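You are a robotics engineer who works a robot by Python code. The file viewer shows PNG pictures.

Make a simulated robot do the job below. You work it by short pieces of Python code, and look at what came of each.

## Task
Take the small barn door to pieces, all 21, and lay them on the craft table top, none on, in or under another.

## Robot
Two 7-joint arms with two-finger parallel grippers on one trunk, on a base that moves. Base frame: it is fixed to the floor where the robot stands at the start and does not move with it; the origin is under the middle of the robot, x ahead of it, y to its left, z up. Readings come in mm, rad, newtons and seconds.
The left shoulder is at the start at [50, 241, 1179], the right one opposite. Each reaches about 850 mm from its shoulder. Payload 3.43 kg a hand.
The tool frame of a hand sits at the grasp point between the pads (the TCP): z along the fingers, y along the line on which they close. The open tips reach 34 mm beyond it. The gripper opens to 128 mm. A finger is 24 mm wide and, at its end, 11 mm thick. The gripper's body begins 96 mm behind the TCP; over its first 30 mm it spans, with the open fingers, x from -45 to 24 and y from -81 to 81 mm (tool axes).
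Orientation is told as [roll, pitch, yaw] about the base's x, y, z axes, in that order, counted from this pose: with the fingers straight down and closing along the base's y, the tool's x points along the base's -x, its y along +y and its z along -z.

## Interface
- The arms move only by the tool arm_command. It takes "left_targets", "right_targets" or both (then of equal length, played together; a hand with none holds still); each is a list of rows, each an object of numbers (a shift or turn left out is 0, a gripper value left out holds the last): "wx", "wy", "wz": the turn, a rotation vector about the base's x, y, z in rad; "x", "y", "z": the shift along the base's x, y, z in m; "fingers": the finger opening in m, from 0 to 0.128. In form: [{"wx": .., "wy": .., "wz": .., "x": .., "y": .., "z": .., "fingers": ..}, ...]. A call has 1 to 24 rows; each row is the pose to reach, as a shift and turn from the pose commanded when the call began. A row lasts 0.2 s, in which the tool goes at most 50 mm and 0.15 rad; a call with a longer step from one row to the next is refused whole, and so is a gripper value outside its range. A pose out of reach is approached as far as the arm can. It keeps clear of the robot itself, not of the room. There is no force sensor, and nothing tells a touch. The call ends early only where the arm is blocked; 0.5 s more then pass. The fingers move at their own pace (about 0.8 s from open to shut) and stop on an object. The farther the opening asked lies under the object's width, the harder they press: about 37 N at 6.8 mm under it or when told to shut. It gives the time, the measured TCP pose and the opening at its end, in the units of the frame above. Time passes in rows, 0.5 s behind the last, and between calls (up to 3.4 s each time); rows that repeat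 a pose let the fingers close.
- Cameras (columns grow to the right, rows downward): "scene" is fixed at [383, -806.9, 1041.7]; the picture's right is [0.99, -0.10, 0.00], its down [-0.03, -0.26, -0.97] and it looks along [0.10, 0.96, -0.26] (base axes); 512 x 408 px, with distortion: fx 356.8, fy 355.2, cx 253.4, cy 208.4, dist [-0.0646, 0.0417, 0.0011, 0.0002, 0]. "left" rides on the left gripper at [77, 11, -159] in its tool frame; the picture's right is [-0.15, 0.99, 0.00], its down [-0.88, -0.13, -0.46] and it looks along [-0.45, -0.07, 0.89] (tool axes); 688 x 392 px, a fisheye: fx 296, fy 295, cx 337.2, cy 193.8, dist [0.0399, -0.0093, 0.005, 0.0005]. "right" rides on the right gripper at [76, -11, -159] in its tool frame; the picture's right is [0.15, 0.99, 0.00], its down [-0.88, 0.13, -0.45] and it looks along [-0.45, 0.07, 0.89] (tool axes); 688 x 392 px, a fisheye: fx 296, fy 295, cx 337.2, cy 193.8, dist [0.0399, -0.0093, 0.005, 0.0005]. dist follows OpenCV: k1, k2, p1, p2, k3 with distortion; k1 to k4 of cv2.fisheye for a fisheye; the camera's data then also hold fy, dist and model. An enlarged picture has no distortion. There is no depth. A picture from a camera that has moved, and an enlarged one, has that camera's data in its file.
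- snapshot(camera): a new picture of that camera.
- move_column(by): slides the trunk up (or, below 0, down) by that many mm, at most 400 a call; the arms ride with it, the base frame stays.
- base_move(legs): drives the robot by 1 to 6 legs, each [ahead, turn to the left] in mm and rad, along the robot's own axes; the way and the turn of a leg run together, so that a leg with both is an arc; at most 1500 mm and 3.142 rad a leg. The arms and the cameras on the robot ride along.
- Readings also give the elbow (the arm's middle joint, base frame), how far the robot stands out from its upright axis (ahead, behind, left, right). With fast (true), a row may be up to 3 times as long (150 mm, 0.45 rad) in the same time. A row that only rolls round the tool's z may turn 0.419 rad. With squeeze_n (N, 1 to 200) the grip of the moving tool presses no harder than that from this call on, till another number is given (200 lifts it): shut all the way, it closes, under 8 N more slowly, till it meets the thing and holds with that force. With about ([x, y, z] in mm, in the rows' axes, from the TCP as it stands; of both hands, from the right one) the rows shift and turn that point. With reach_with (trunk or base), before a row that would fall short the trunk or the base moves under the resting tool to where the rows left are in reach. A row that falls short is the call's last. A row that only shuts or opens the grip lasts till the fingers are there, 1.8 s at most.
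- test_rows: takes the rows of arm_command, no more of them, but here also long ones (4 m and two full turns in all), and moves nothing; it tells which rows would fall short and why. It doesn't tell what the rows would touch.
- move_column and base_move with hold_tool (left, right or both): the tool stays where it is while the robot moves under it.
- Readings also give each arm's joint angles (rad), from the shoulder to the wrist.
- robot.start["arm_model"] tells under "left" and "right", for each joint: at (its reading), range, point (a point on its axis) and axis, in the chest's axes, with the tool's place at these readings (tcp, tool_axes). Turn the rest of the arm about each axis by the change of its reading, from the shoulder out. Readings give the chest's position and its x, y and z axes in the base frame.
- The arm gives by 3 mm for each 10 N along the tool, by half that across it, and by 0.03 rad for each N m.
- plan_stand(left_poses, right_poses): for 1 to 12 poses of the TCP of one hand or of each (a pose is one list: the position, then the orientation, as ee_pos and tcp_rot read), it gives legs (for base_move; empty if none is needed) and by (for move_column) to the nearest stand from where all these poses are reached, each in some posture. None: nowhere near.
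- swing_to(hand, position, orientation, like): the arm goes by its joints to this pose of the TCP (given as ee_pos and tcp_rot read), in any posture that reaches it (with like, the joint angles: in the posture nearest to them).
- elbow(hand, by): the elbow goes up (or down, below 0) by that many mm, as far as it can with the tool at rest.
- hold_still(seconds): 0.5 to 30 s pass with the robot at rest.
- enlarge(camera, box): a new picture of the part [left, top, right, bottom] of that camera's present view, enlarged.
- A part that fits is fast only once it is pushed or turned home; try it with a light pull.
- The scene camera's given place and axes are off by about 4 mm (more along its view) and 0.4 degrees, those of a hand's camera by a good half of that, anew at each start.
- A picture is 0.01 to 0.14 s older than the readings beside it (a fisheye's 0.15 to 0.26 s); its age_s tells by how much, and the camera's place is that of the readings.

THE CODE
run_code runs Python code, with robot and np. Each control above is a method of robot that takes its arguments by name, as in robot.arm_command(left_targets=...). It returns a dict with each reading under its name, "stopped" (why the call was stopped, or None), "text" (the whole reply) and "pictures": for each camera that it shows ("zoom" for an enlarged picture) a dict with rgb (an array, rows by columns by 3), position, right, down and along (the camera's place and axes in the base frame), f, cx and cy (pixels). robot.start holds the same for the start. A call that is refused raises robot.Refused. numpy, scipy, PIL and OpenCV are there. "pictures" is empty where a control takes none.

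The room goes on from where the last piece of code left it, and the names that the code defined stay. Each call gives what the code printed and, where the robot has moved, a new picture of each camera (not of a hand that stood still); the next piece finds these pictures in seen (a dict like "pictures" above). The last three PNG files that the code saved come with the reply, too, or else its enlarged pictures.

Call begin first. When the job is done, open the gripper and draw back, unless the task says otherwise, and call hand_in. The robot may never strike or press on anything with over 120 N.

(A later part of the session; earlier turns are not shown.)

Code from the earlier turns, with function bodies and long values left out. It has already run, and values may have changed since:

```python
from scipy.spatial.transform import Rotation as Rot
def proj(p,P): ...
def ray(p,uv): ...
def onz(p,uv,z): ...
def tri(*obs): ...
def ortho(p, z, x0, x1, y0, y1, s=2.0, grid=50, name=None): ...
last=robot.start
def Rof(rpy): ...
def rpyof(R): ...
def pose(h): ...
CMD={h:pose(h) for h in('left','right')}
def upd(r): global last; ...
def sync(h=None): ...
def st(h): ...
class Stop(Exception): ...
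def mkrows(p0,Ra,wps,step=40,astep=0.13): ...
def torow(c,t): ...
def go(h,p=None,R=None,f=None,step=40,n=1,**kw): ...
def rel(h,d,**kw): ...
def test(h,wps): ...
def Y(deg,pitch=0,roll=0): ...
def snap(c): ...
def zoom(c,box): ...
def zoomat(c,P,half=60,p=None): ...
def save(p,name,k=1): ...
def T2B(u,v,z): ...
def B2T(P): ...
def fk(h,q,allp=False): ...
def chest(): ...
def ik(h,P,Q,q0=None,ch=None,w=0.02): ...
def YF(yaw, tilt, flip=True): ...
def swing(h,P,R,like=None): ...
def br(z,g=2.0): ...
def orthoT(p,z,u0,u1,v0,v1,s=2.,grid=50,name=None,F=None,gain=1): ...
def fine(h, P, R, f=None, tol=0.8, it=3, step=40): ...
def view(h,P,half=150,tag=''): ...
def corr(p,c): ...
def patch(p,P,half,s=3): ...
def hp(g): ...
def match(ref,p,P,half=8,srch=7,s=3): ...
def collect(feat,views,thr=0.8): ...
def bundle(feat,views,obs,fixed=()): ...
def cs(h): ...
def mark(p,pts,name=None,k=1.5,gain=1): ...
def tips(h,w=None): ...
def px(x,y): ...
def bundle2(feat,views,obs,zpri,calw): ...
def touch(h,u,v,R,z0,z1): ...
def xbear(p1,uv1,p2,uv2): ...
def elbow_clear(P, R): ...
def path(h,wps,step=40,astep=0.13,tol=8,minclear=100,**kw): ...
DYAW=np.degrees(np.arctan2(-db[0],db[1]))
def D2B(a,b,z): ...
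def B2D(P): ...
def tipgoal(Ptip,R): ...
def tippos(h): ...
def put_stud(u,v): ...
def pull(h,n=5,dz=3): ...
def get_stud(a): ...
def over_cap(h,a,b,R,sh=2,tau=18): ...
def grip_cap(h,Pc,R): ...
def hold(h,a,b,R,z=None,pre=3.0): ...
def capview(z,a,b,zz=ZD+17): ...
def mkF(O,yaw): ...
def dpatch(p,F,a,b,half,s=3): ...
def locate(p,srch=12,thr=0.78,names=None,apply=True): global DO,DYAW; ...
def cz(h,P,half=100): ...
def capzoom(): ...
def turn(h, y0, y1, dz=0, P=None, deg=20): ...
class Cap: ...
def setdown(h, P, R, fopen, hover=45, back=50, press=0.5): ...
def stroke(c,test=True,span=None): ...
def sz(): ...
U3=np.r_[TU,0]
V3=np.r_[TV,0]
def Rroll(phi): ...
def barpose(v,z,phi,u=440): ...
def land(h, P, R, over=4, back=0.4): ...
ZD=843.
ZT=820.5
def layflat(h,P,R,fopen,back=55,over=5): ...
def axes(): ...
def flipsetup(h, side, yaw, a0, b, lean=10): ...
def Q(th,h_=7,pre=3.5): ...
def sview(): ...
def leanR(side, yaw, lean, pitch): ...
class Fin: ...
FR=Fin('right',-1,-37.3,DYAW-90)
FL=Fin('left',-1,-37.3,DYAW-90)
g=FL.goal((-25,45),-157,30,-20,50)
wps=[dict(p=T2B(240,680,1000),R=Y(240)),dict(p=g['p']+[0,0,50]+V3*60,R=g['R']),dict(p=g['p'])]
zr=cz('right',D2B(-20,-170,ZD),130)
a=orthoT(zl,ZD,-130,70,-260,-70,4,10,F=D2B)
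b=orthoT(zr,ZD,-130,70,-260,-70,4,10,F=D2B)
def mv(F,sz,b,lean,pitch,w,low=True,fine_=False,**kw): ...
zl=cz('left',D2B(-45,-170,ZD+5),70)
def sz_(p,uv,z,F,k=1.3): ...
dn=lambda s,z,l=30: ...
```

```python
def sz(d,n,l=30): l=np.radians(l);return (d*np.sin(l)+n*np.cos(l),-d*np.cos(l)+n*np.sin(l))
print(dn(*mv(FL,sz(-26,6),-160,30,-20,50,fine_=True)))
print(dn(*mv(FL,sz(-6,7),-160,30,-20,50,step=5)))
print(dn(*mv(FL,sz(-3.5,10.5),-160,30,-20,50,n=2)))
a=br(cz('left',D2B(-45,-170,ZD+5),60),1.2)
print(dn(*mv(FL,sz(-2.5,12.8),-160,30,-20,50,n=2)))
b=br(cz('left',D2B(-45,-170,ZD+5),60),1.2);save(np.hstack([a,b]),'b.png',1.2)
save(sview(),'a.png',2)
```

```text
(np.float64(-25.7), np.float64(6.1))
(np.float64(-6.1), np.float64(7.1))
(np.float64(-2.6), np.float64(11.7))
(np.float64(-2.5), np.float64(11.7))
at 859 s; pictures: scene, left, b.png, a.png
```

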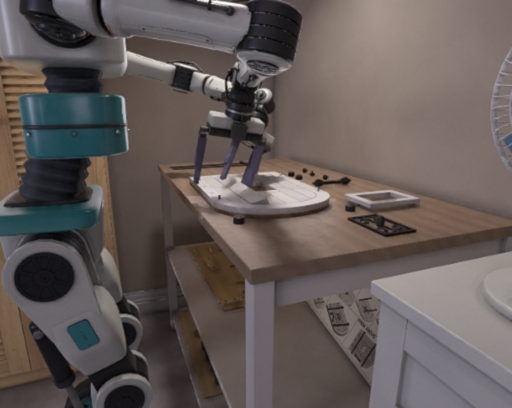

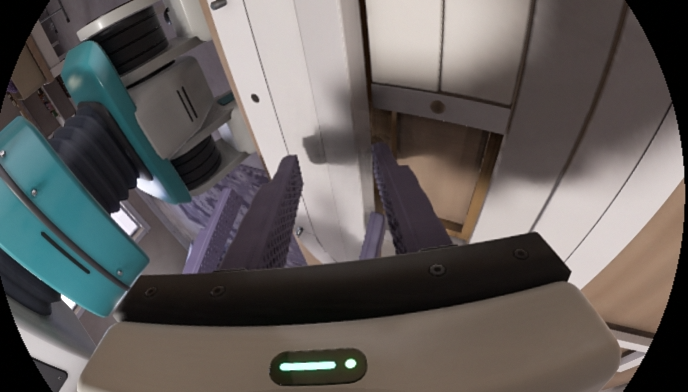

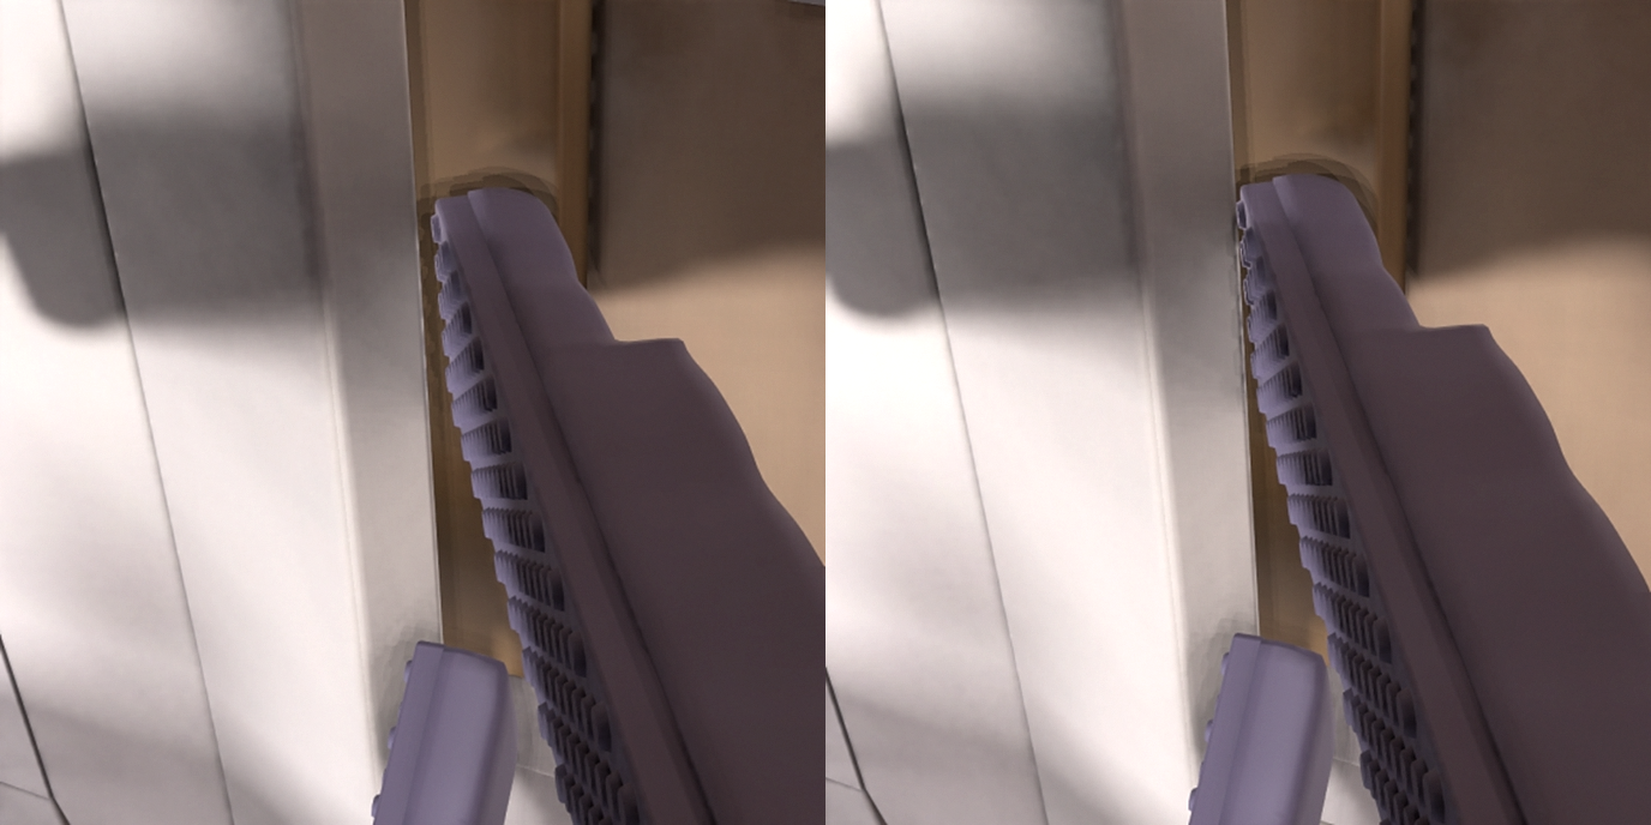

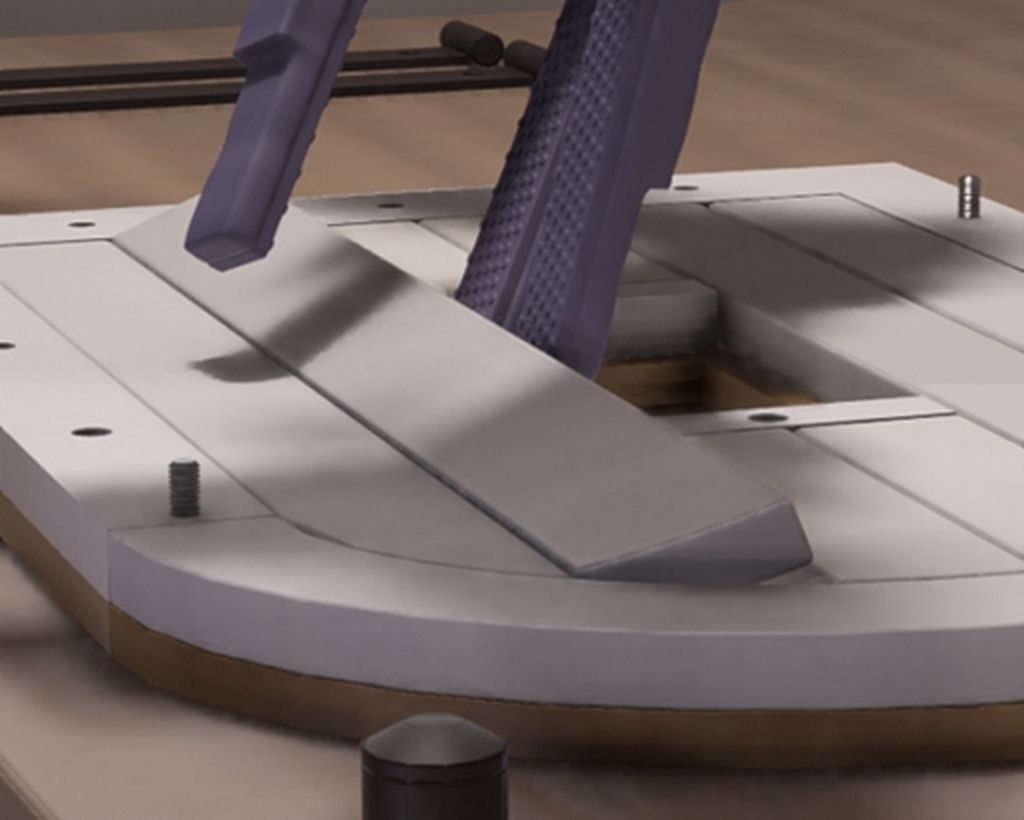

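```python
print(dn(*mv(FL,sz(-2.5,14.3),-160,30,-20,50,n=2)))
print(mv(FR,(-6,23),-211,10,15,128,step=3))
a=sview()
rel('right',[0,0,50],step=15,tol=25);sync('right')
go('right',T2B(100,230,1010),Y(DYAW-90),tol=25,step=30);sync('right')
save(np.hstack([a,sview()]),'a.png',1.8);print(dn(*FL.meas()))
```

```text
(np.float64(-2.3), np.float64(13.0))
[-3.9 22.8]
(np.float64(-3.7), np.float64(13.9))
at 866 s; pictures: scene, right, a.png
```

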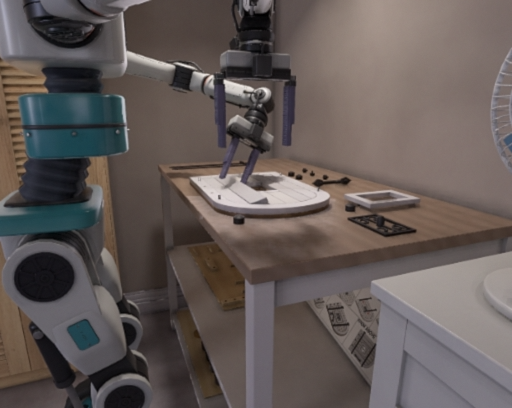

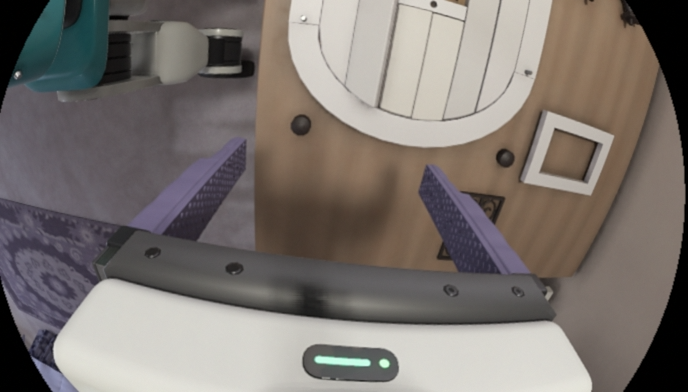

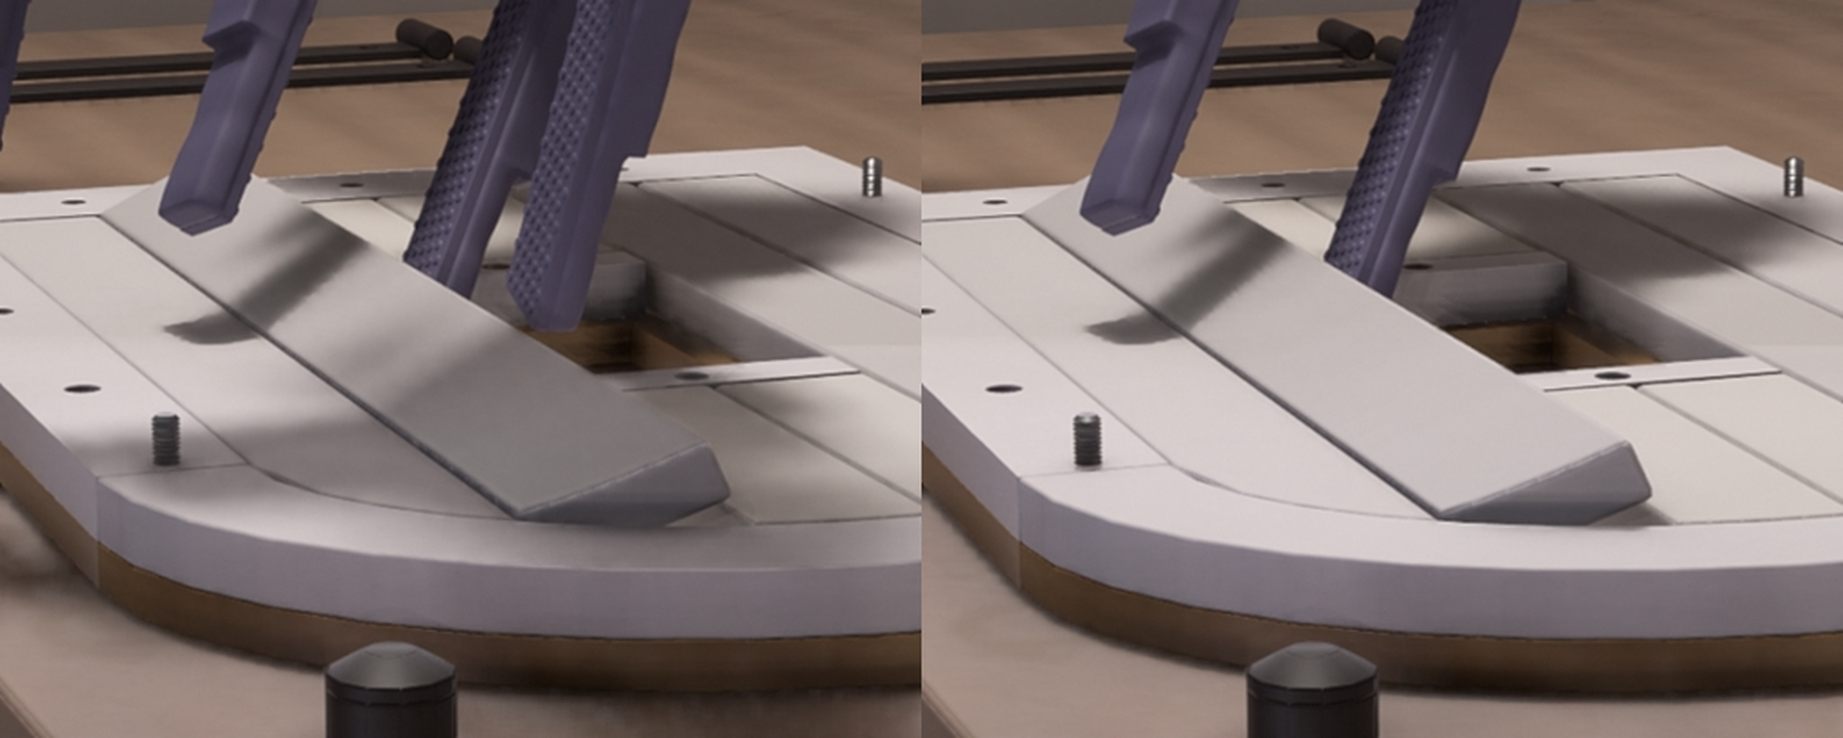

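```python
print(dn(*mv(FL,sz(-2.0,14.3),-170,30,-10,50,n=4)))
print(dn(*mv(FL,sz(-2.0,14.3),-178,30,0,50,n=4)))
a=sview()
for w,d,n in [(44,-3,16.5),(37,-4,19.3),(30,-5,22),(23,-5.5,24.5),(18,-6,26)]:
    print(w,dn(*mv(FL,sz(d,n),-178,30,0,w,n=3)))
save(np.hstack([a,sview()]),'a.png',1.8)
save(br(cz('left',tippos('left'),60),1.2),'b.png')
```

```text
(np.float64(-2.5), np.float64(14.9))
(np.float64(-1.6), np.float64(14.4))
44 (np.float64(-2.0), np.float64(17.0))
37 (np.float64(-4.6), np.float64(19.7))
30 (np.float64(-5.5), np.float64(21.2))
23 (np.float64(-3.7), np.float64(24.1))
18 (np.float64(-5.9), np.float64(25.4))
at 876 s; pictures: scene, left, a.png, b.png
```

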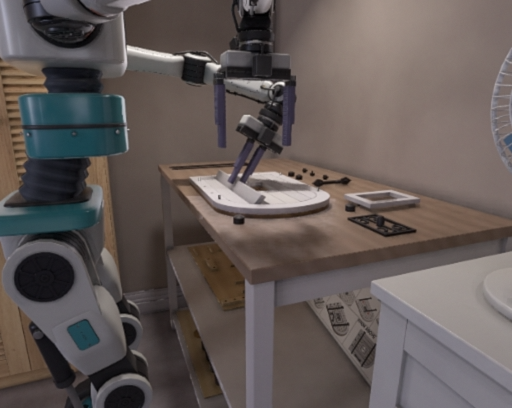

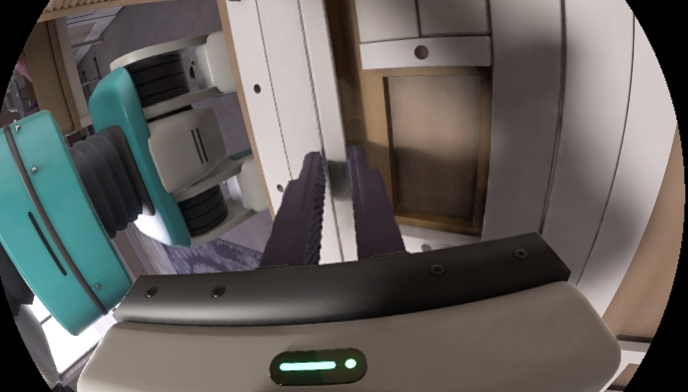

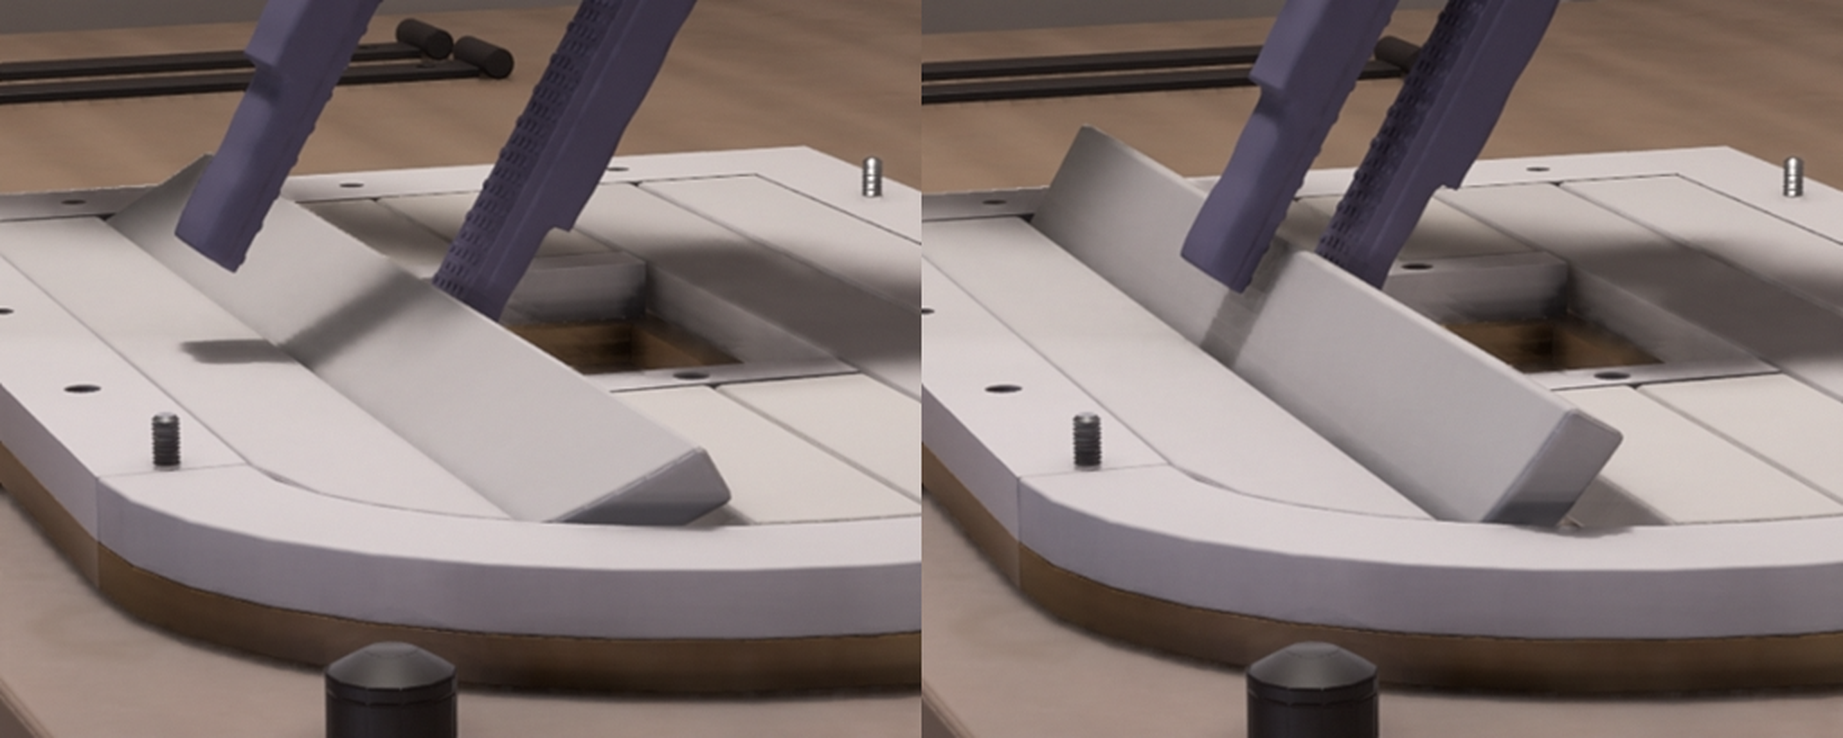

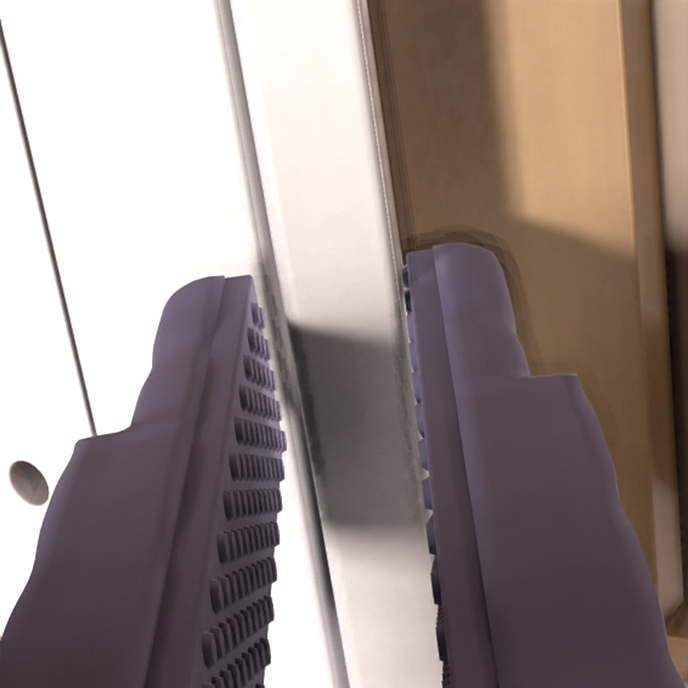

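```python
print(dn(*mv(FL,sz(-3,26),-178,30,0,18,n=3)))
go('left',f=0,n=5,squeeze_n=200);st('left');a=sview()
ea,eb=axes()
for i in range(4): rel('left',np.array([0,0,4])+ea*0.7,tol=15);print(pose('left')[0]-CMD['left'][0])
rel('left',[0,0,25],step=10);st('left')
save(np.hstack([a,zoom('scene',[200,145,290,215])['rgb'][:a.shape[0]]]) if 0 else a,'a.png',1.5);save(zoom('scene',[195,140,295,220]),'b.png',2)
```

```text
(np.float64(-3.2), np.float64(25.8))
left t 878.4 pos [447.1, 145.9, 878.5] rot [-0.526, 0.002, -1.323] w 13.0 err [ 1.137 -0.229 -0.043] stop None
[ 0.958 -0.599  0.057]
[ 1.379 -0.468  0.157]
[1.2   0.262 0.857]
[ 1.22  -0.008  0.757]
left t 882.2 pos [449.7, 147.5, 920.5] rot [-0.527, 0.001, -1.324] w 12.9 err [1.02  0.692 0.957] stop None
at 882 s; pictures: scene, left, a.png, b.png
```

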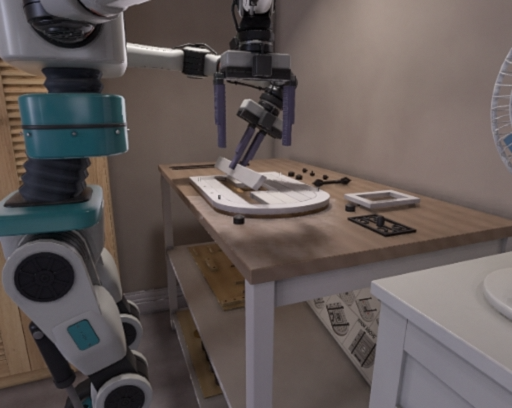

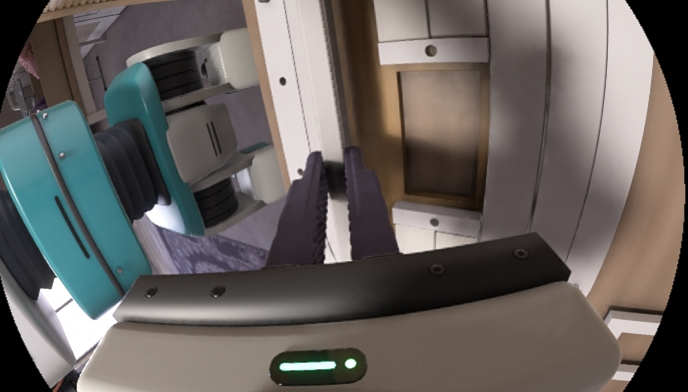

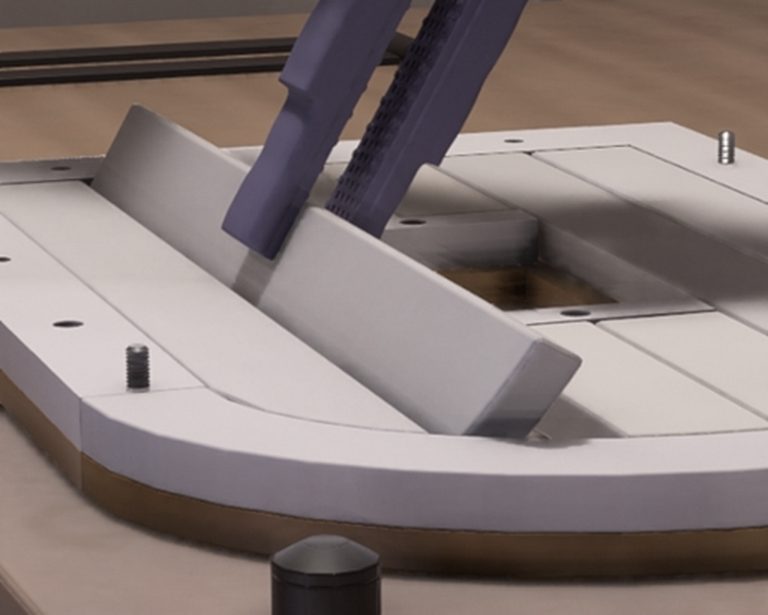

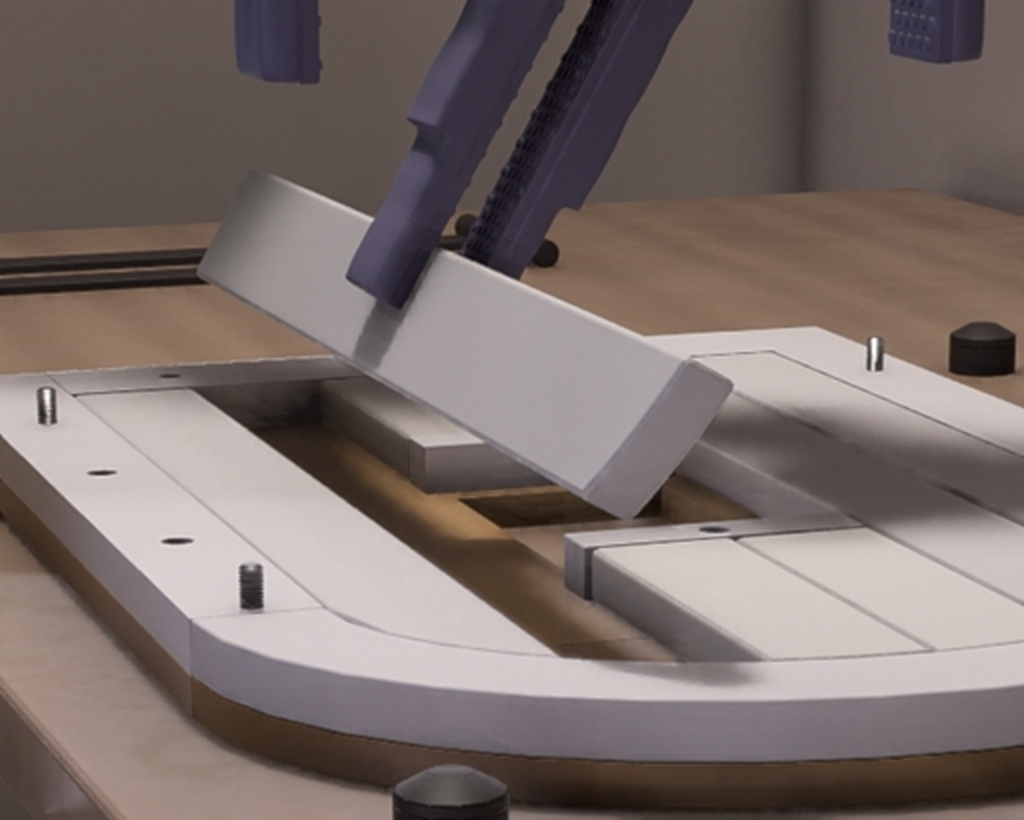

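```python
def lowpad(u,v,z,lean,w):
    R=Rot.from_rotvec(U3*np.radians(lean)).as_matrix()@Y(195)
    sg=-np.sign(R[:,1]@V3)
    return dict(p=T2B(u,v,ZT+z)-R@np.array([0,sg*w/2,34]),R=R)
def carry_inner(vB,ext,mid):
    rel('left',[0,0,35],step=15);sync('left')
    l=np.radians(48);g=lowpad(228,vB-ext*np.sin(l),ext*np.cos(l),48,13)
    Rm=Rot.from_euler('z',mid,degrees=True).as_matrix()@CMD['left'][1]
    wps=[dict(p=T2B(200,620,960),R=Rm),dict(p=T2B(228,780,950),R=lowpad(0,0,0,35,13)['R']),dict(p=g['p']+[0,0,45],R=g['R'])]
    test('left',wps+[dict(p=g['p'])]);path('left',wps,step=25,astep=0.1,tol=25)
    fine('left',g['p']+[0,0,7],g['R'],step=15,it=2,tol=1.0);e0=pose('left')[0][2]-CMD['left'][0][2];log=[]
    for z in np.arange(4,-4.1,-1.5):
        go('left',g['p']+[0,0,z]);m=pose('left')[0][2];log.append((float(z),round(float(m-g['p'][2]),1)))
        if m-CMD['left'][0][2]-e0>2.0 and z<2:break
    print(log);return z
zend=carry_inner(940,21,-40)
save(zoom('scene',[160,110,290,200]),'a.png',2)
```

```text
every row is in reach
[(4.0, 5.0), (2.5, 4.8), (1.0, 1.5), (-0.5, -0.2), (-2.0, -0.9), (-3.5, -3.5)]
at 893 s; pictures: scene, left, a.png
```

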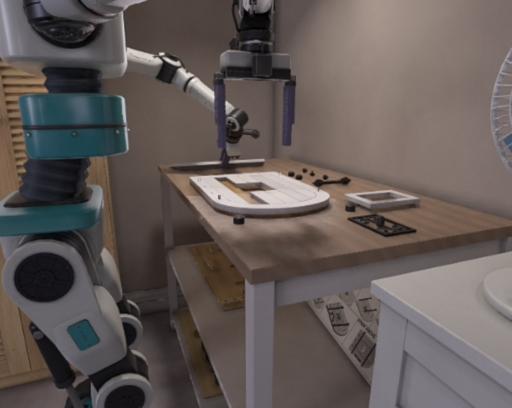

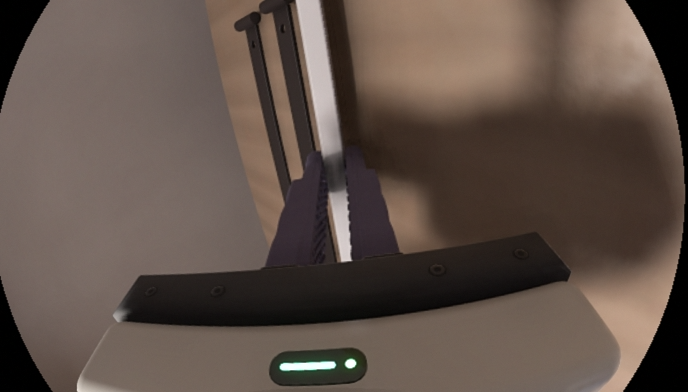

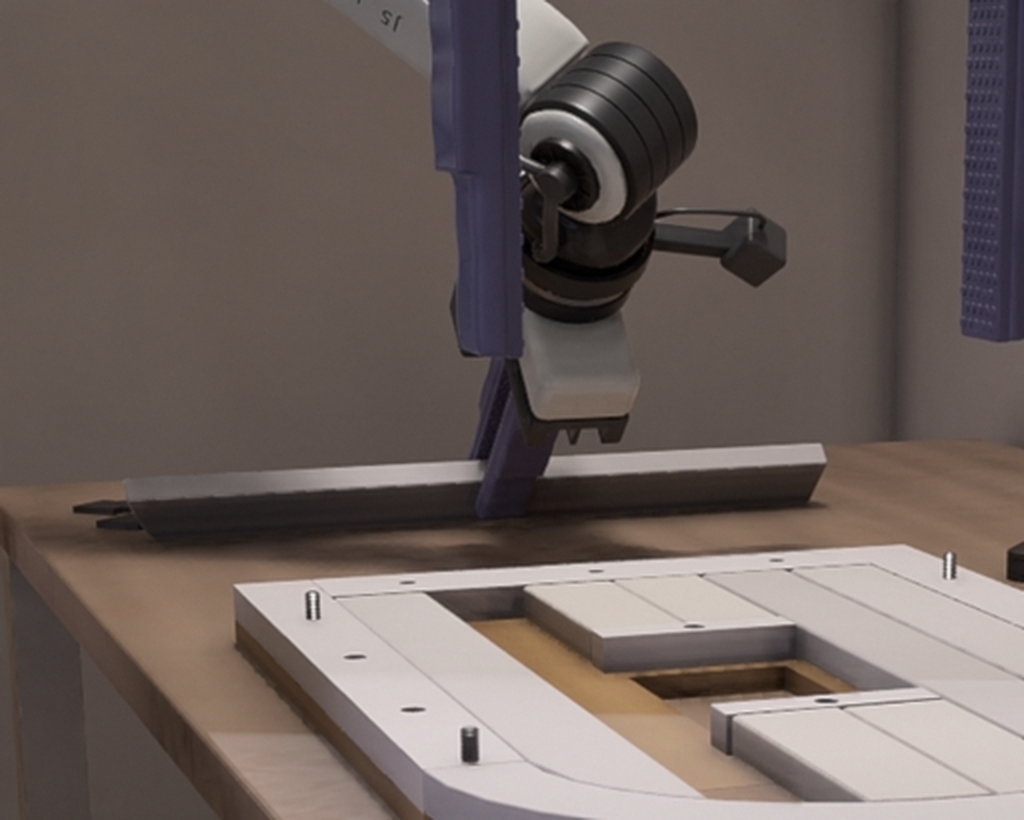

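```python
def let_down(vB,ext,dz):
    l=np.radians(48);v0=vB-ext*np.sin(l);z0=ext*np.cos(l)+dz
    for w in (19,27,36,46,56,66):
        g=lowpad(228,v0,z0+0.5,48,w);go('left',g['p'],g['R'],f=w,n=2)
    wps=[]
    for dv,z,ln in [(-5,z0-0.5,42),(-10,8,35),(-15,6.5,29),(-20,5.5,24),(-26,5.5,22),(-32,6,22)]:
        g=lowpad(228,v0+dv,z,ln,66);g['n']=2;wps.append(g)
    path('left',wps);st('left')
    rel('left',[0,0,60],step=15,tol=25);sync('left')
let_down(940,21,zend+0.5)
z=cz('left',T2B(228,930,ZT),170);orthoT(z,ZT+14,0,450,820,1100,2,50,'a.png');
save(zoom('scene',[160,110,290,200]),'b.png',2)
```

```text
left t 901.4 pos [410.5, 618.2, 871.9] rot [-0.381, 0.006, -2.884] w 66.3 err [-0.14  -1.049  1.514] stop None
at 903 s; pictures: scene, left, a.png, b.png
```

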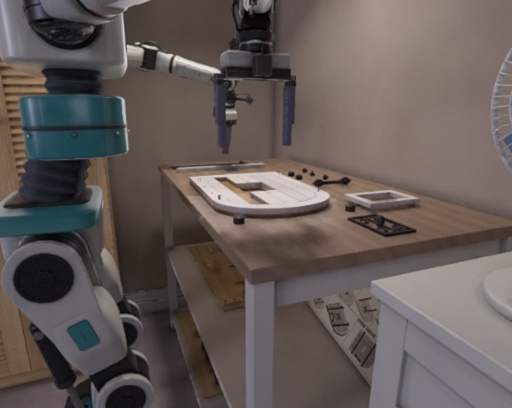

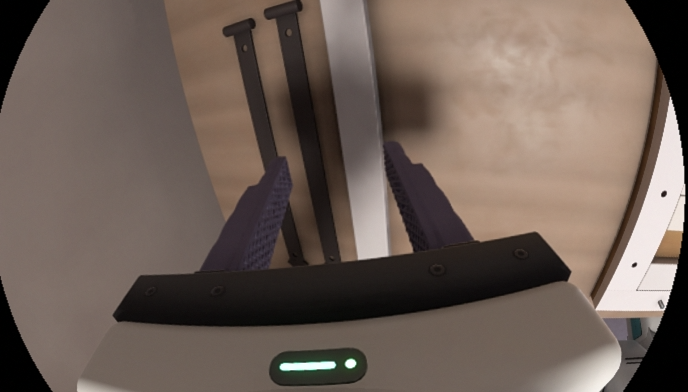

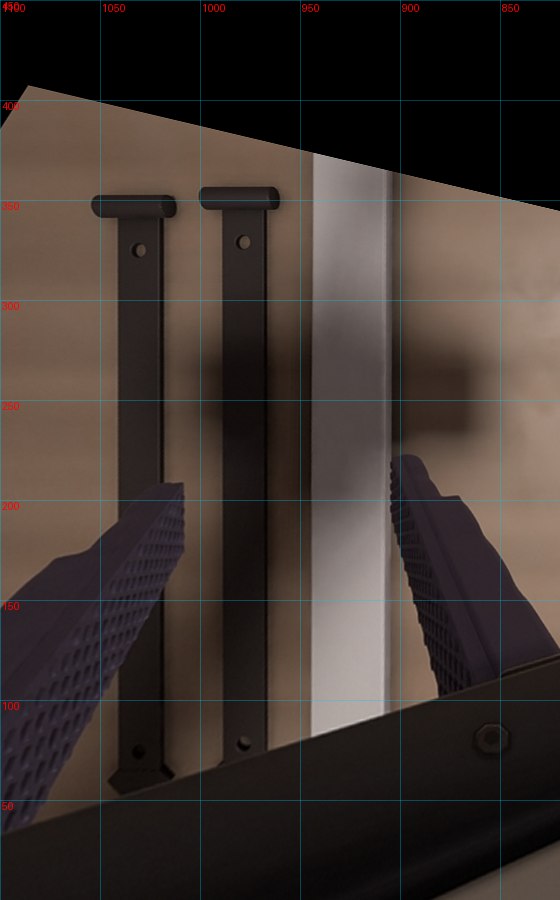

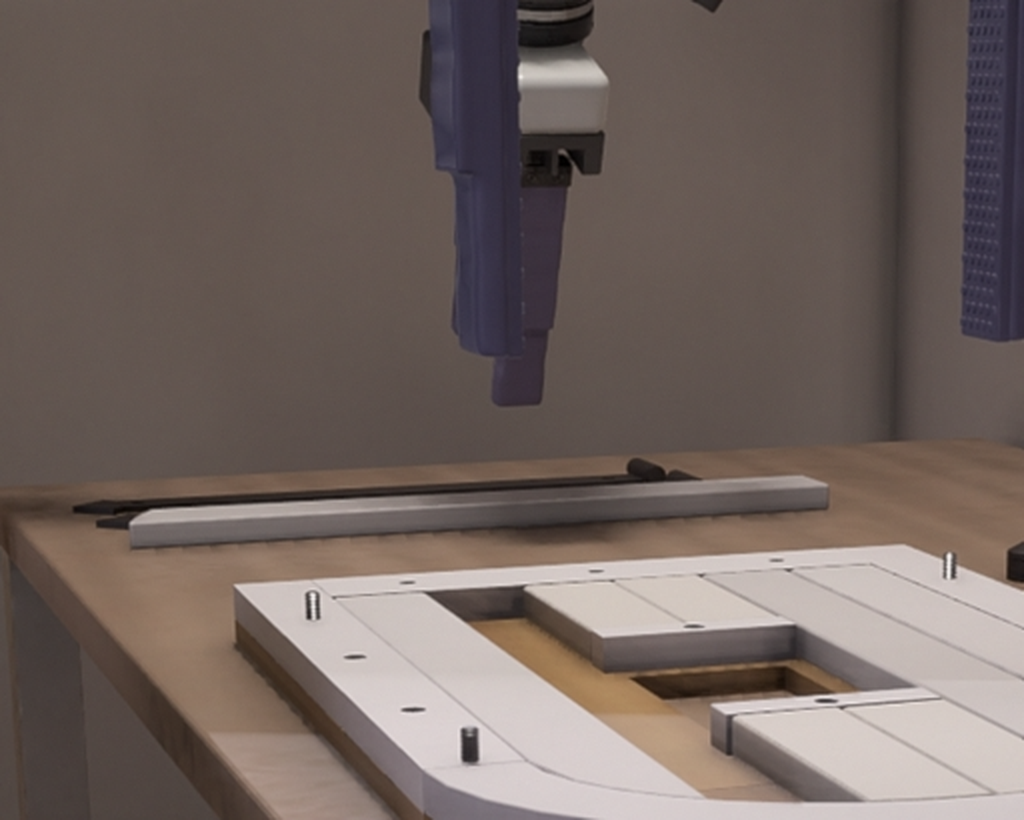

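```python
from scipy.spatial import cKDTree
def handpts(h,P,R,w):
    bx=[(-45,24,-81,81,-126,-96),(-32,32,-100,100,-165,-126),(-45,45,-45,45,-285,-165),(55,105,(-14 if h=='left' else -36),(36 if h=='left' else 14),-190,-138),(30,100,-15,15,-205,-170),(-12,12,w/2,w/2+15,-96,34),(-12,12,-w/2-15,-w/2,-96,34)]
    pts=[np.stack(np.meshgrid(*[np.linspace(b[2*i],b[2*i+1],int((b[2*i+1]-b[2*i])/6)+2) for i in range(3)]),-1).reshape(-1,3) for b in bx]
    return P+np.vstack(pts)@R.T
def hdist(gl,gr): return cKDTree(handpts('left',gl['p'],gl['R'],gl['f'])).query(handpts('right',gr['p'],gr['R'],gr['f']))[0].min()
print('near',hdist(FL.goal(sz(-2.5,14),-160,30,-20,50),FR.goal(Q(28,4),-211,10,15,128)))
FR=Fin('right',1,35,DYAW-90);FL=Fin('left',1,35,DYAW+90)
for pl in(-20,-25):
  print(pl,[round(hdist(FL.goal(a,-158,30,pl,50),FR.goal(b,-211,10,15,128))) for a,b in[(sz(-2.5,14),Q(28,4)),((-25,45),(-10,30)),((-25,45),(-7,4)),(sz(-2.5,14),(-6,23)),(sz(-2.5,14),(-6,70))]])
g=FL.goal(sz(-2.5,14),-158,30,-25,50);print(elbow_clear(g['p'],g['R']),ik('left',g['p'],g['R'],[1.6,.5,-1.6,1.3,-1.5,1.6,0]))
g=FR.goal(Q(28,4),-211,10,15,128);print(ik('right',g['p'],g['R']))
```

```text
near 15.006562022573409
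-20 [23, 23, 18, 25, 26]
-25 [32, 34, 29, 35, 43]
(np.float64(199.78444326534762), np.float64(399.6860033746535)) (array([ 1.289,  0.683, -1.674,  1.847, -2.239,  0.778, -0.322]), np.float64(0.032377770658455186))
(array([ 1.399,  0.337, -1.584,  1.325, -1.722,  1.151, -0.567]), np.float64(0.03112834866370622))
at 903 s; pictures: none, as the robot has not moved
```

```python
g=FR.goal((-12,32),-211,10,15,128)
path('right',[dict(p=g['p']+[0,0,50]-V3*30,R=g['R'])],tol=25);fine('right',g['p'],g['R'],step=20);print(FR.meas())
g=FL.goal((-25,45),-158,30,-22,50)
wps=[dict(p=T2B(260,780,970),R=Y(165),f=50),dict(p=T2B(240,650,980),R=leanR(1,DYAW+105,15,-10)),dict(p=g['p']+[0,0,50]+V3*60,R=g['R'])]
test('left',wps+[dict(p=g['p'])]);path('left',wps,step=30,tol=25);fine('left',g['p'],g['R'],step=15);print(FL.meas())
zl=cz('left',D2B(20,-170,ZD),110);zr=cz('right',D2B(20,-170,ZD),130)
a=orthoT(zl,ZD,-70,130,-260,-70,4,10,F=D2B);b=orthoT(zr,ZD,-70,130,-260,-70,4,10,F=D2B);save(np.hstack([a,b]),'a.png')
```

```text
[-13.   31.6]
every row is in reach
[-25.   45.3]
at 915 s; pictures: scene, right, left, a.png
```

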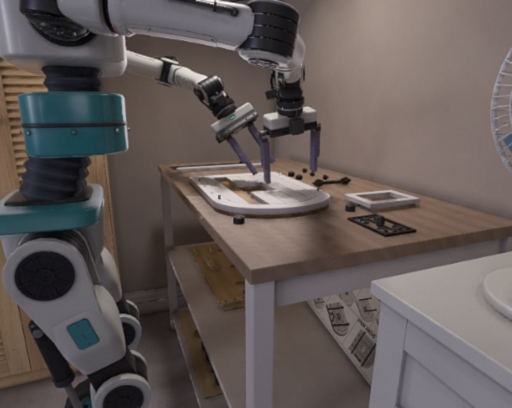

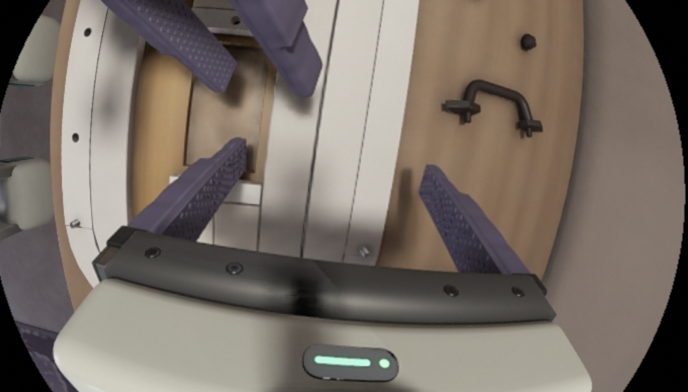

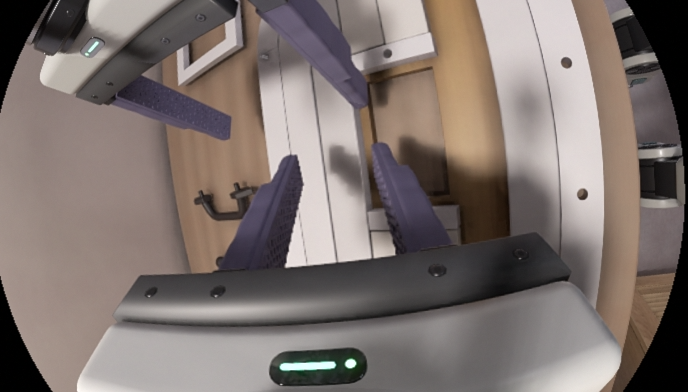

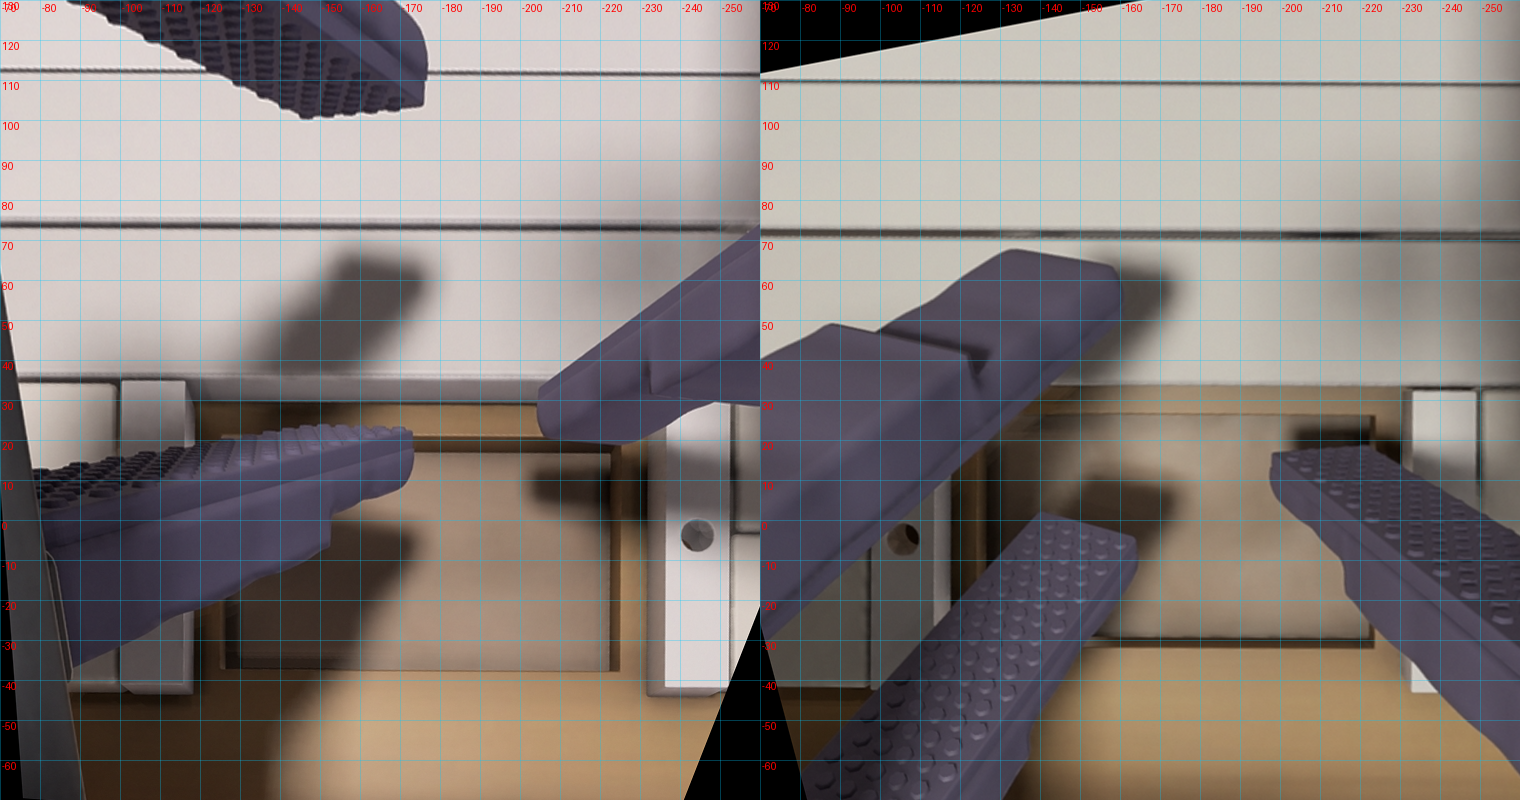

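```python
FR.a0=32.7;FL.a0=34.7
print(mv(FR,(-7,4.5),-211,10,15,128,fine_=True))
print(mv(FR,(0,4.5),-211,10,15,128,step=3));print(mv(FR,Q(0,4.5),-211,10,15,128,step=2))
for th in (5,10,15,20,24,28): print(th,Q(th,4.5).round(1),mv(FR,Q(th,4.5),-211,10,15,128,n=2))
def sview(): upd(robot.hold_still(seconds=0.5));return zoom('scene',[235,155,320,222])['rgb']
save(sview(),'a.png',2)
zl=cz('left',D2B(40,-170,ZD+5),80);save(zl,'b.png',1.3)
```

```text
[-6.   2.9]
[0.8 4.4]
[3.3 5.4]
5 [5.8 7.7] [5.  5.9]
10 [ 5.4 10.9] [3.3 9.6]
15 [ 5.3 13.8] [ 3.1 14. ]
20 [ 5.5 16.5] [ 3.1 15.3]
24 [ 5.8 18.6] [ 3.3 19. ]
28 [ 6.3 20.6] [ 4.  20.8]
at 925 s; pictures: scene, right, a.png, b.png
```

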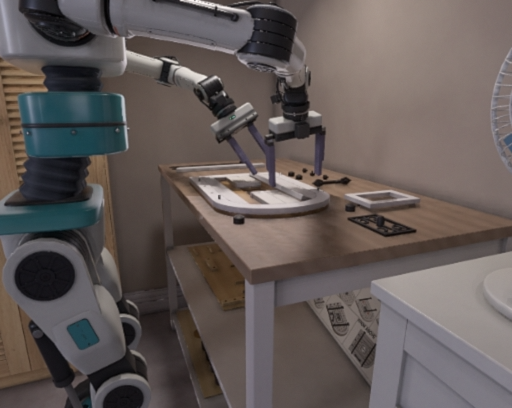

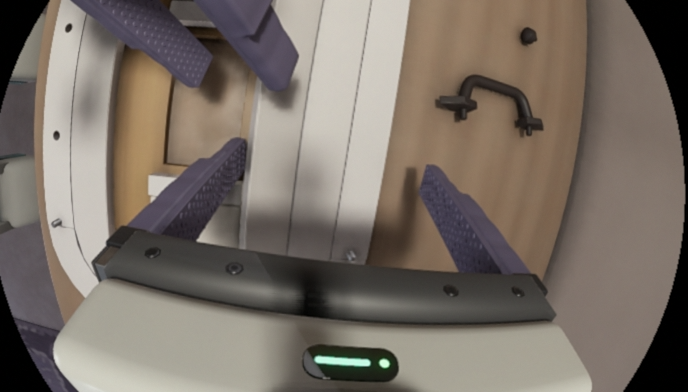

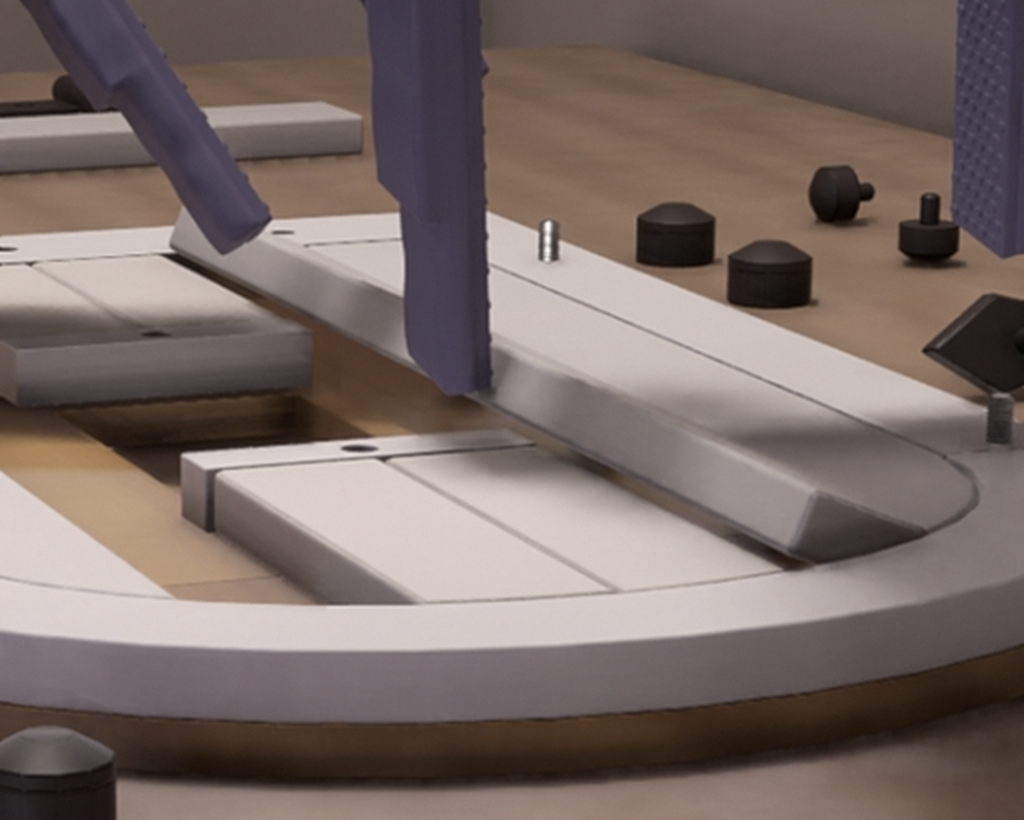

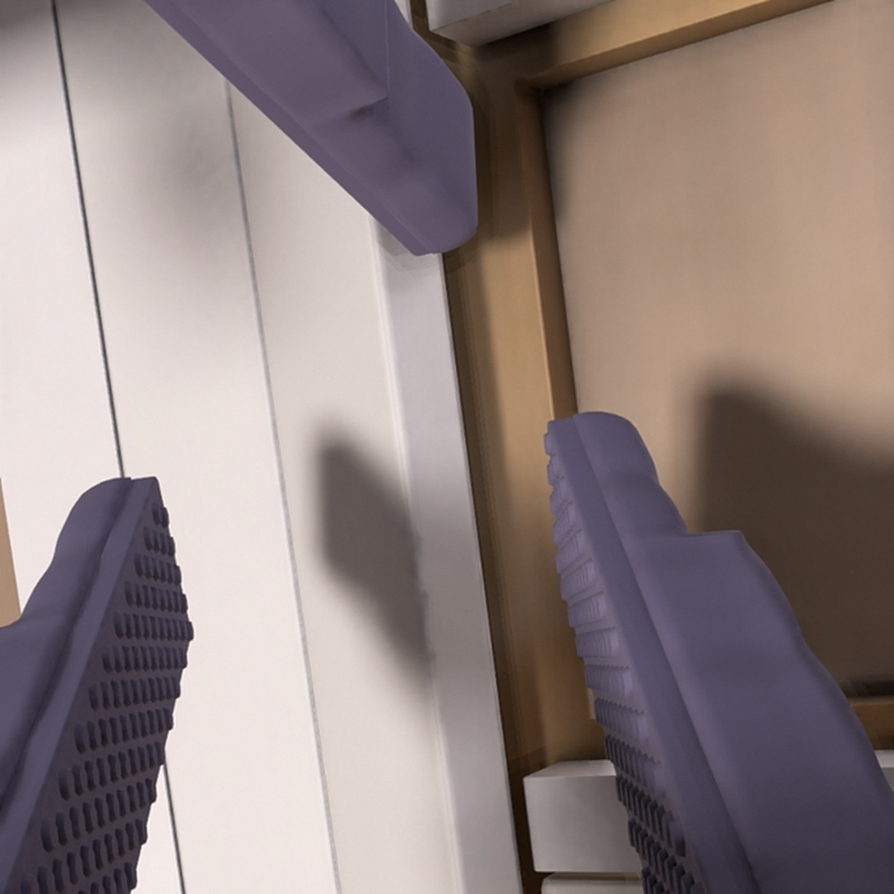

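```python
print('block',sz_(zl,(534,872),14,FL),sz_(zl,(524,778),14,FL),'A',[sz_(zl,uv,17,FL) for uv in[(443,260),(480,560),(520,880)]])
A_=dn(sz_(zl,(480,560),17,FL)[0],17);print(A_)
nA=A_[1]
print(dn(*mv(FL,sz(-26,nA-6.5),-158,30,-22,50,fine_=True)))
print(dn(*mv(FL,sz(-6.5,nA-5.5),-158,30,-22,50,step=5)))
print(dn(*mv(FL,sz(-4,nA-2),-158,30,-22,50,n=2)))
a=sview()
print(dn(*mv(FL,sz(-3,nA+0.3),-158,30,-22,50,n=2)))
save(np.hstack([a,sview()]),'a.png',1.8)
save(cz('left',D2B(45,-160,ZD+5),60),'b.png',1.2)
```

```text
block [   0.2 -100.4] [  -0.2 -116.3] A [array([   0.6, -200.9]), array([   1. , -152.9]), array([  1.4, -99.8])]
(np.float64(-14.2), np.float64(9.4))
(np.float64(-26.4), np.float64(2.3))
(np.float64(-4.6), np.float64(3.4))
(np.float64(-3.8), np.float64(7.8))
(np.float64(-3.0), np.float64(9.5))
at 930 s; pictures: scene, left, a.png, b.png
```

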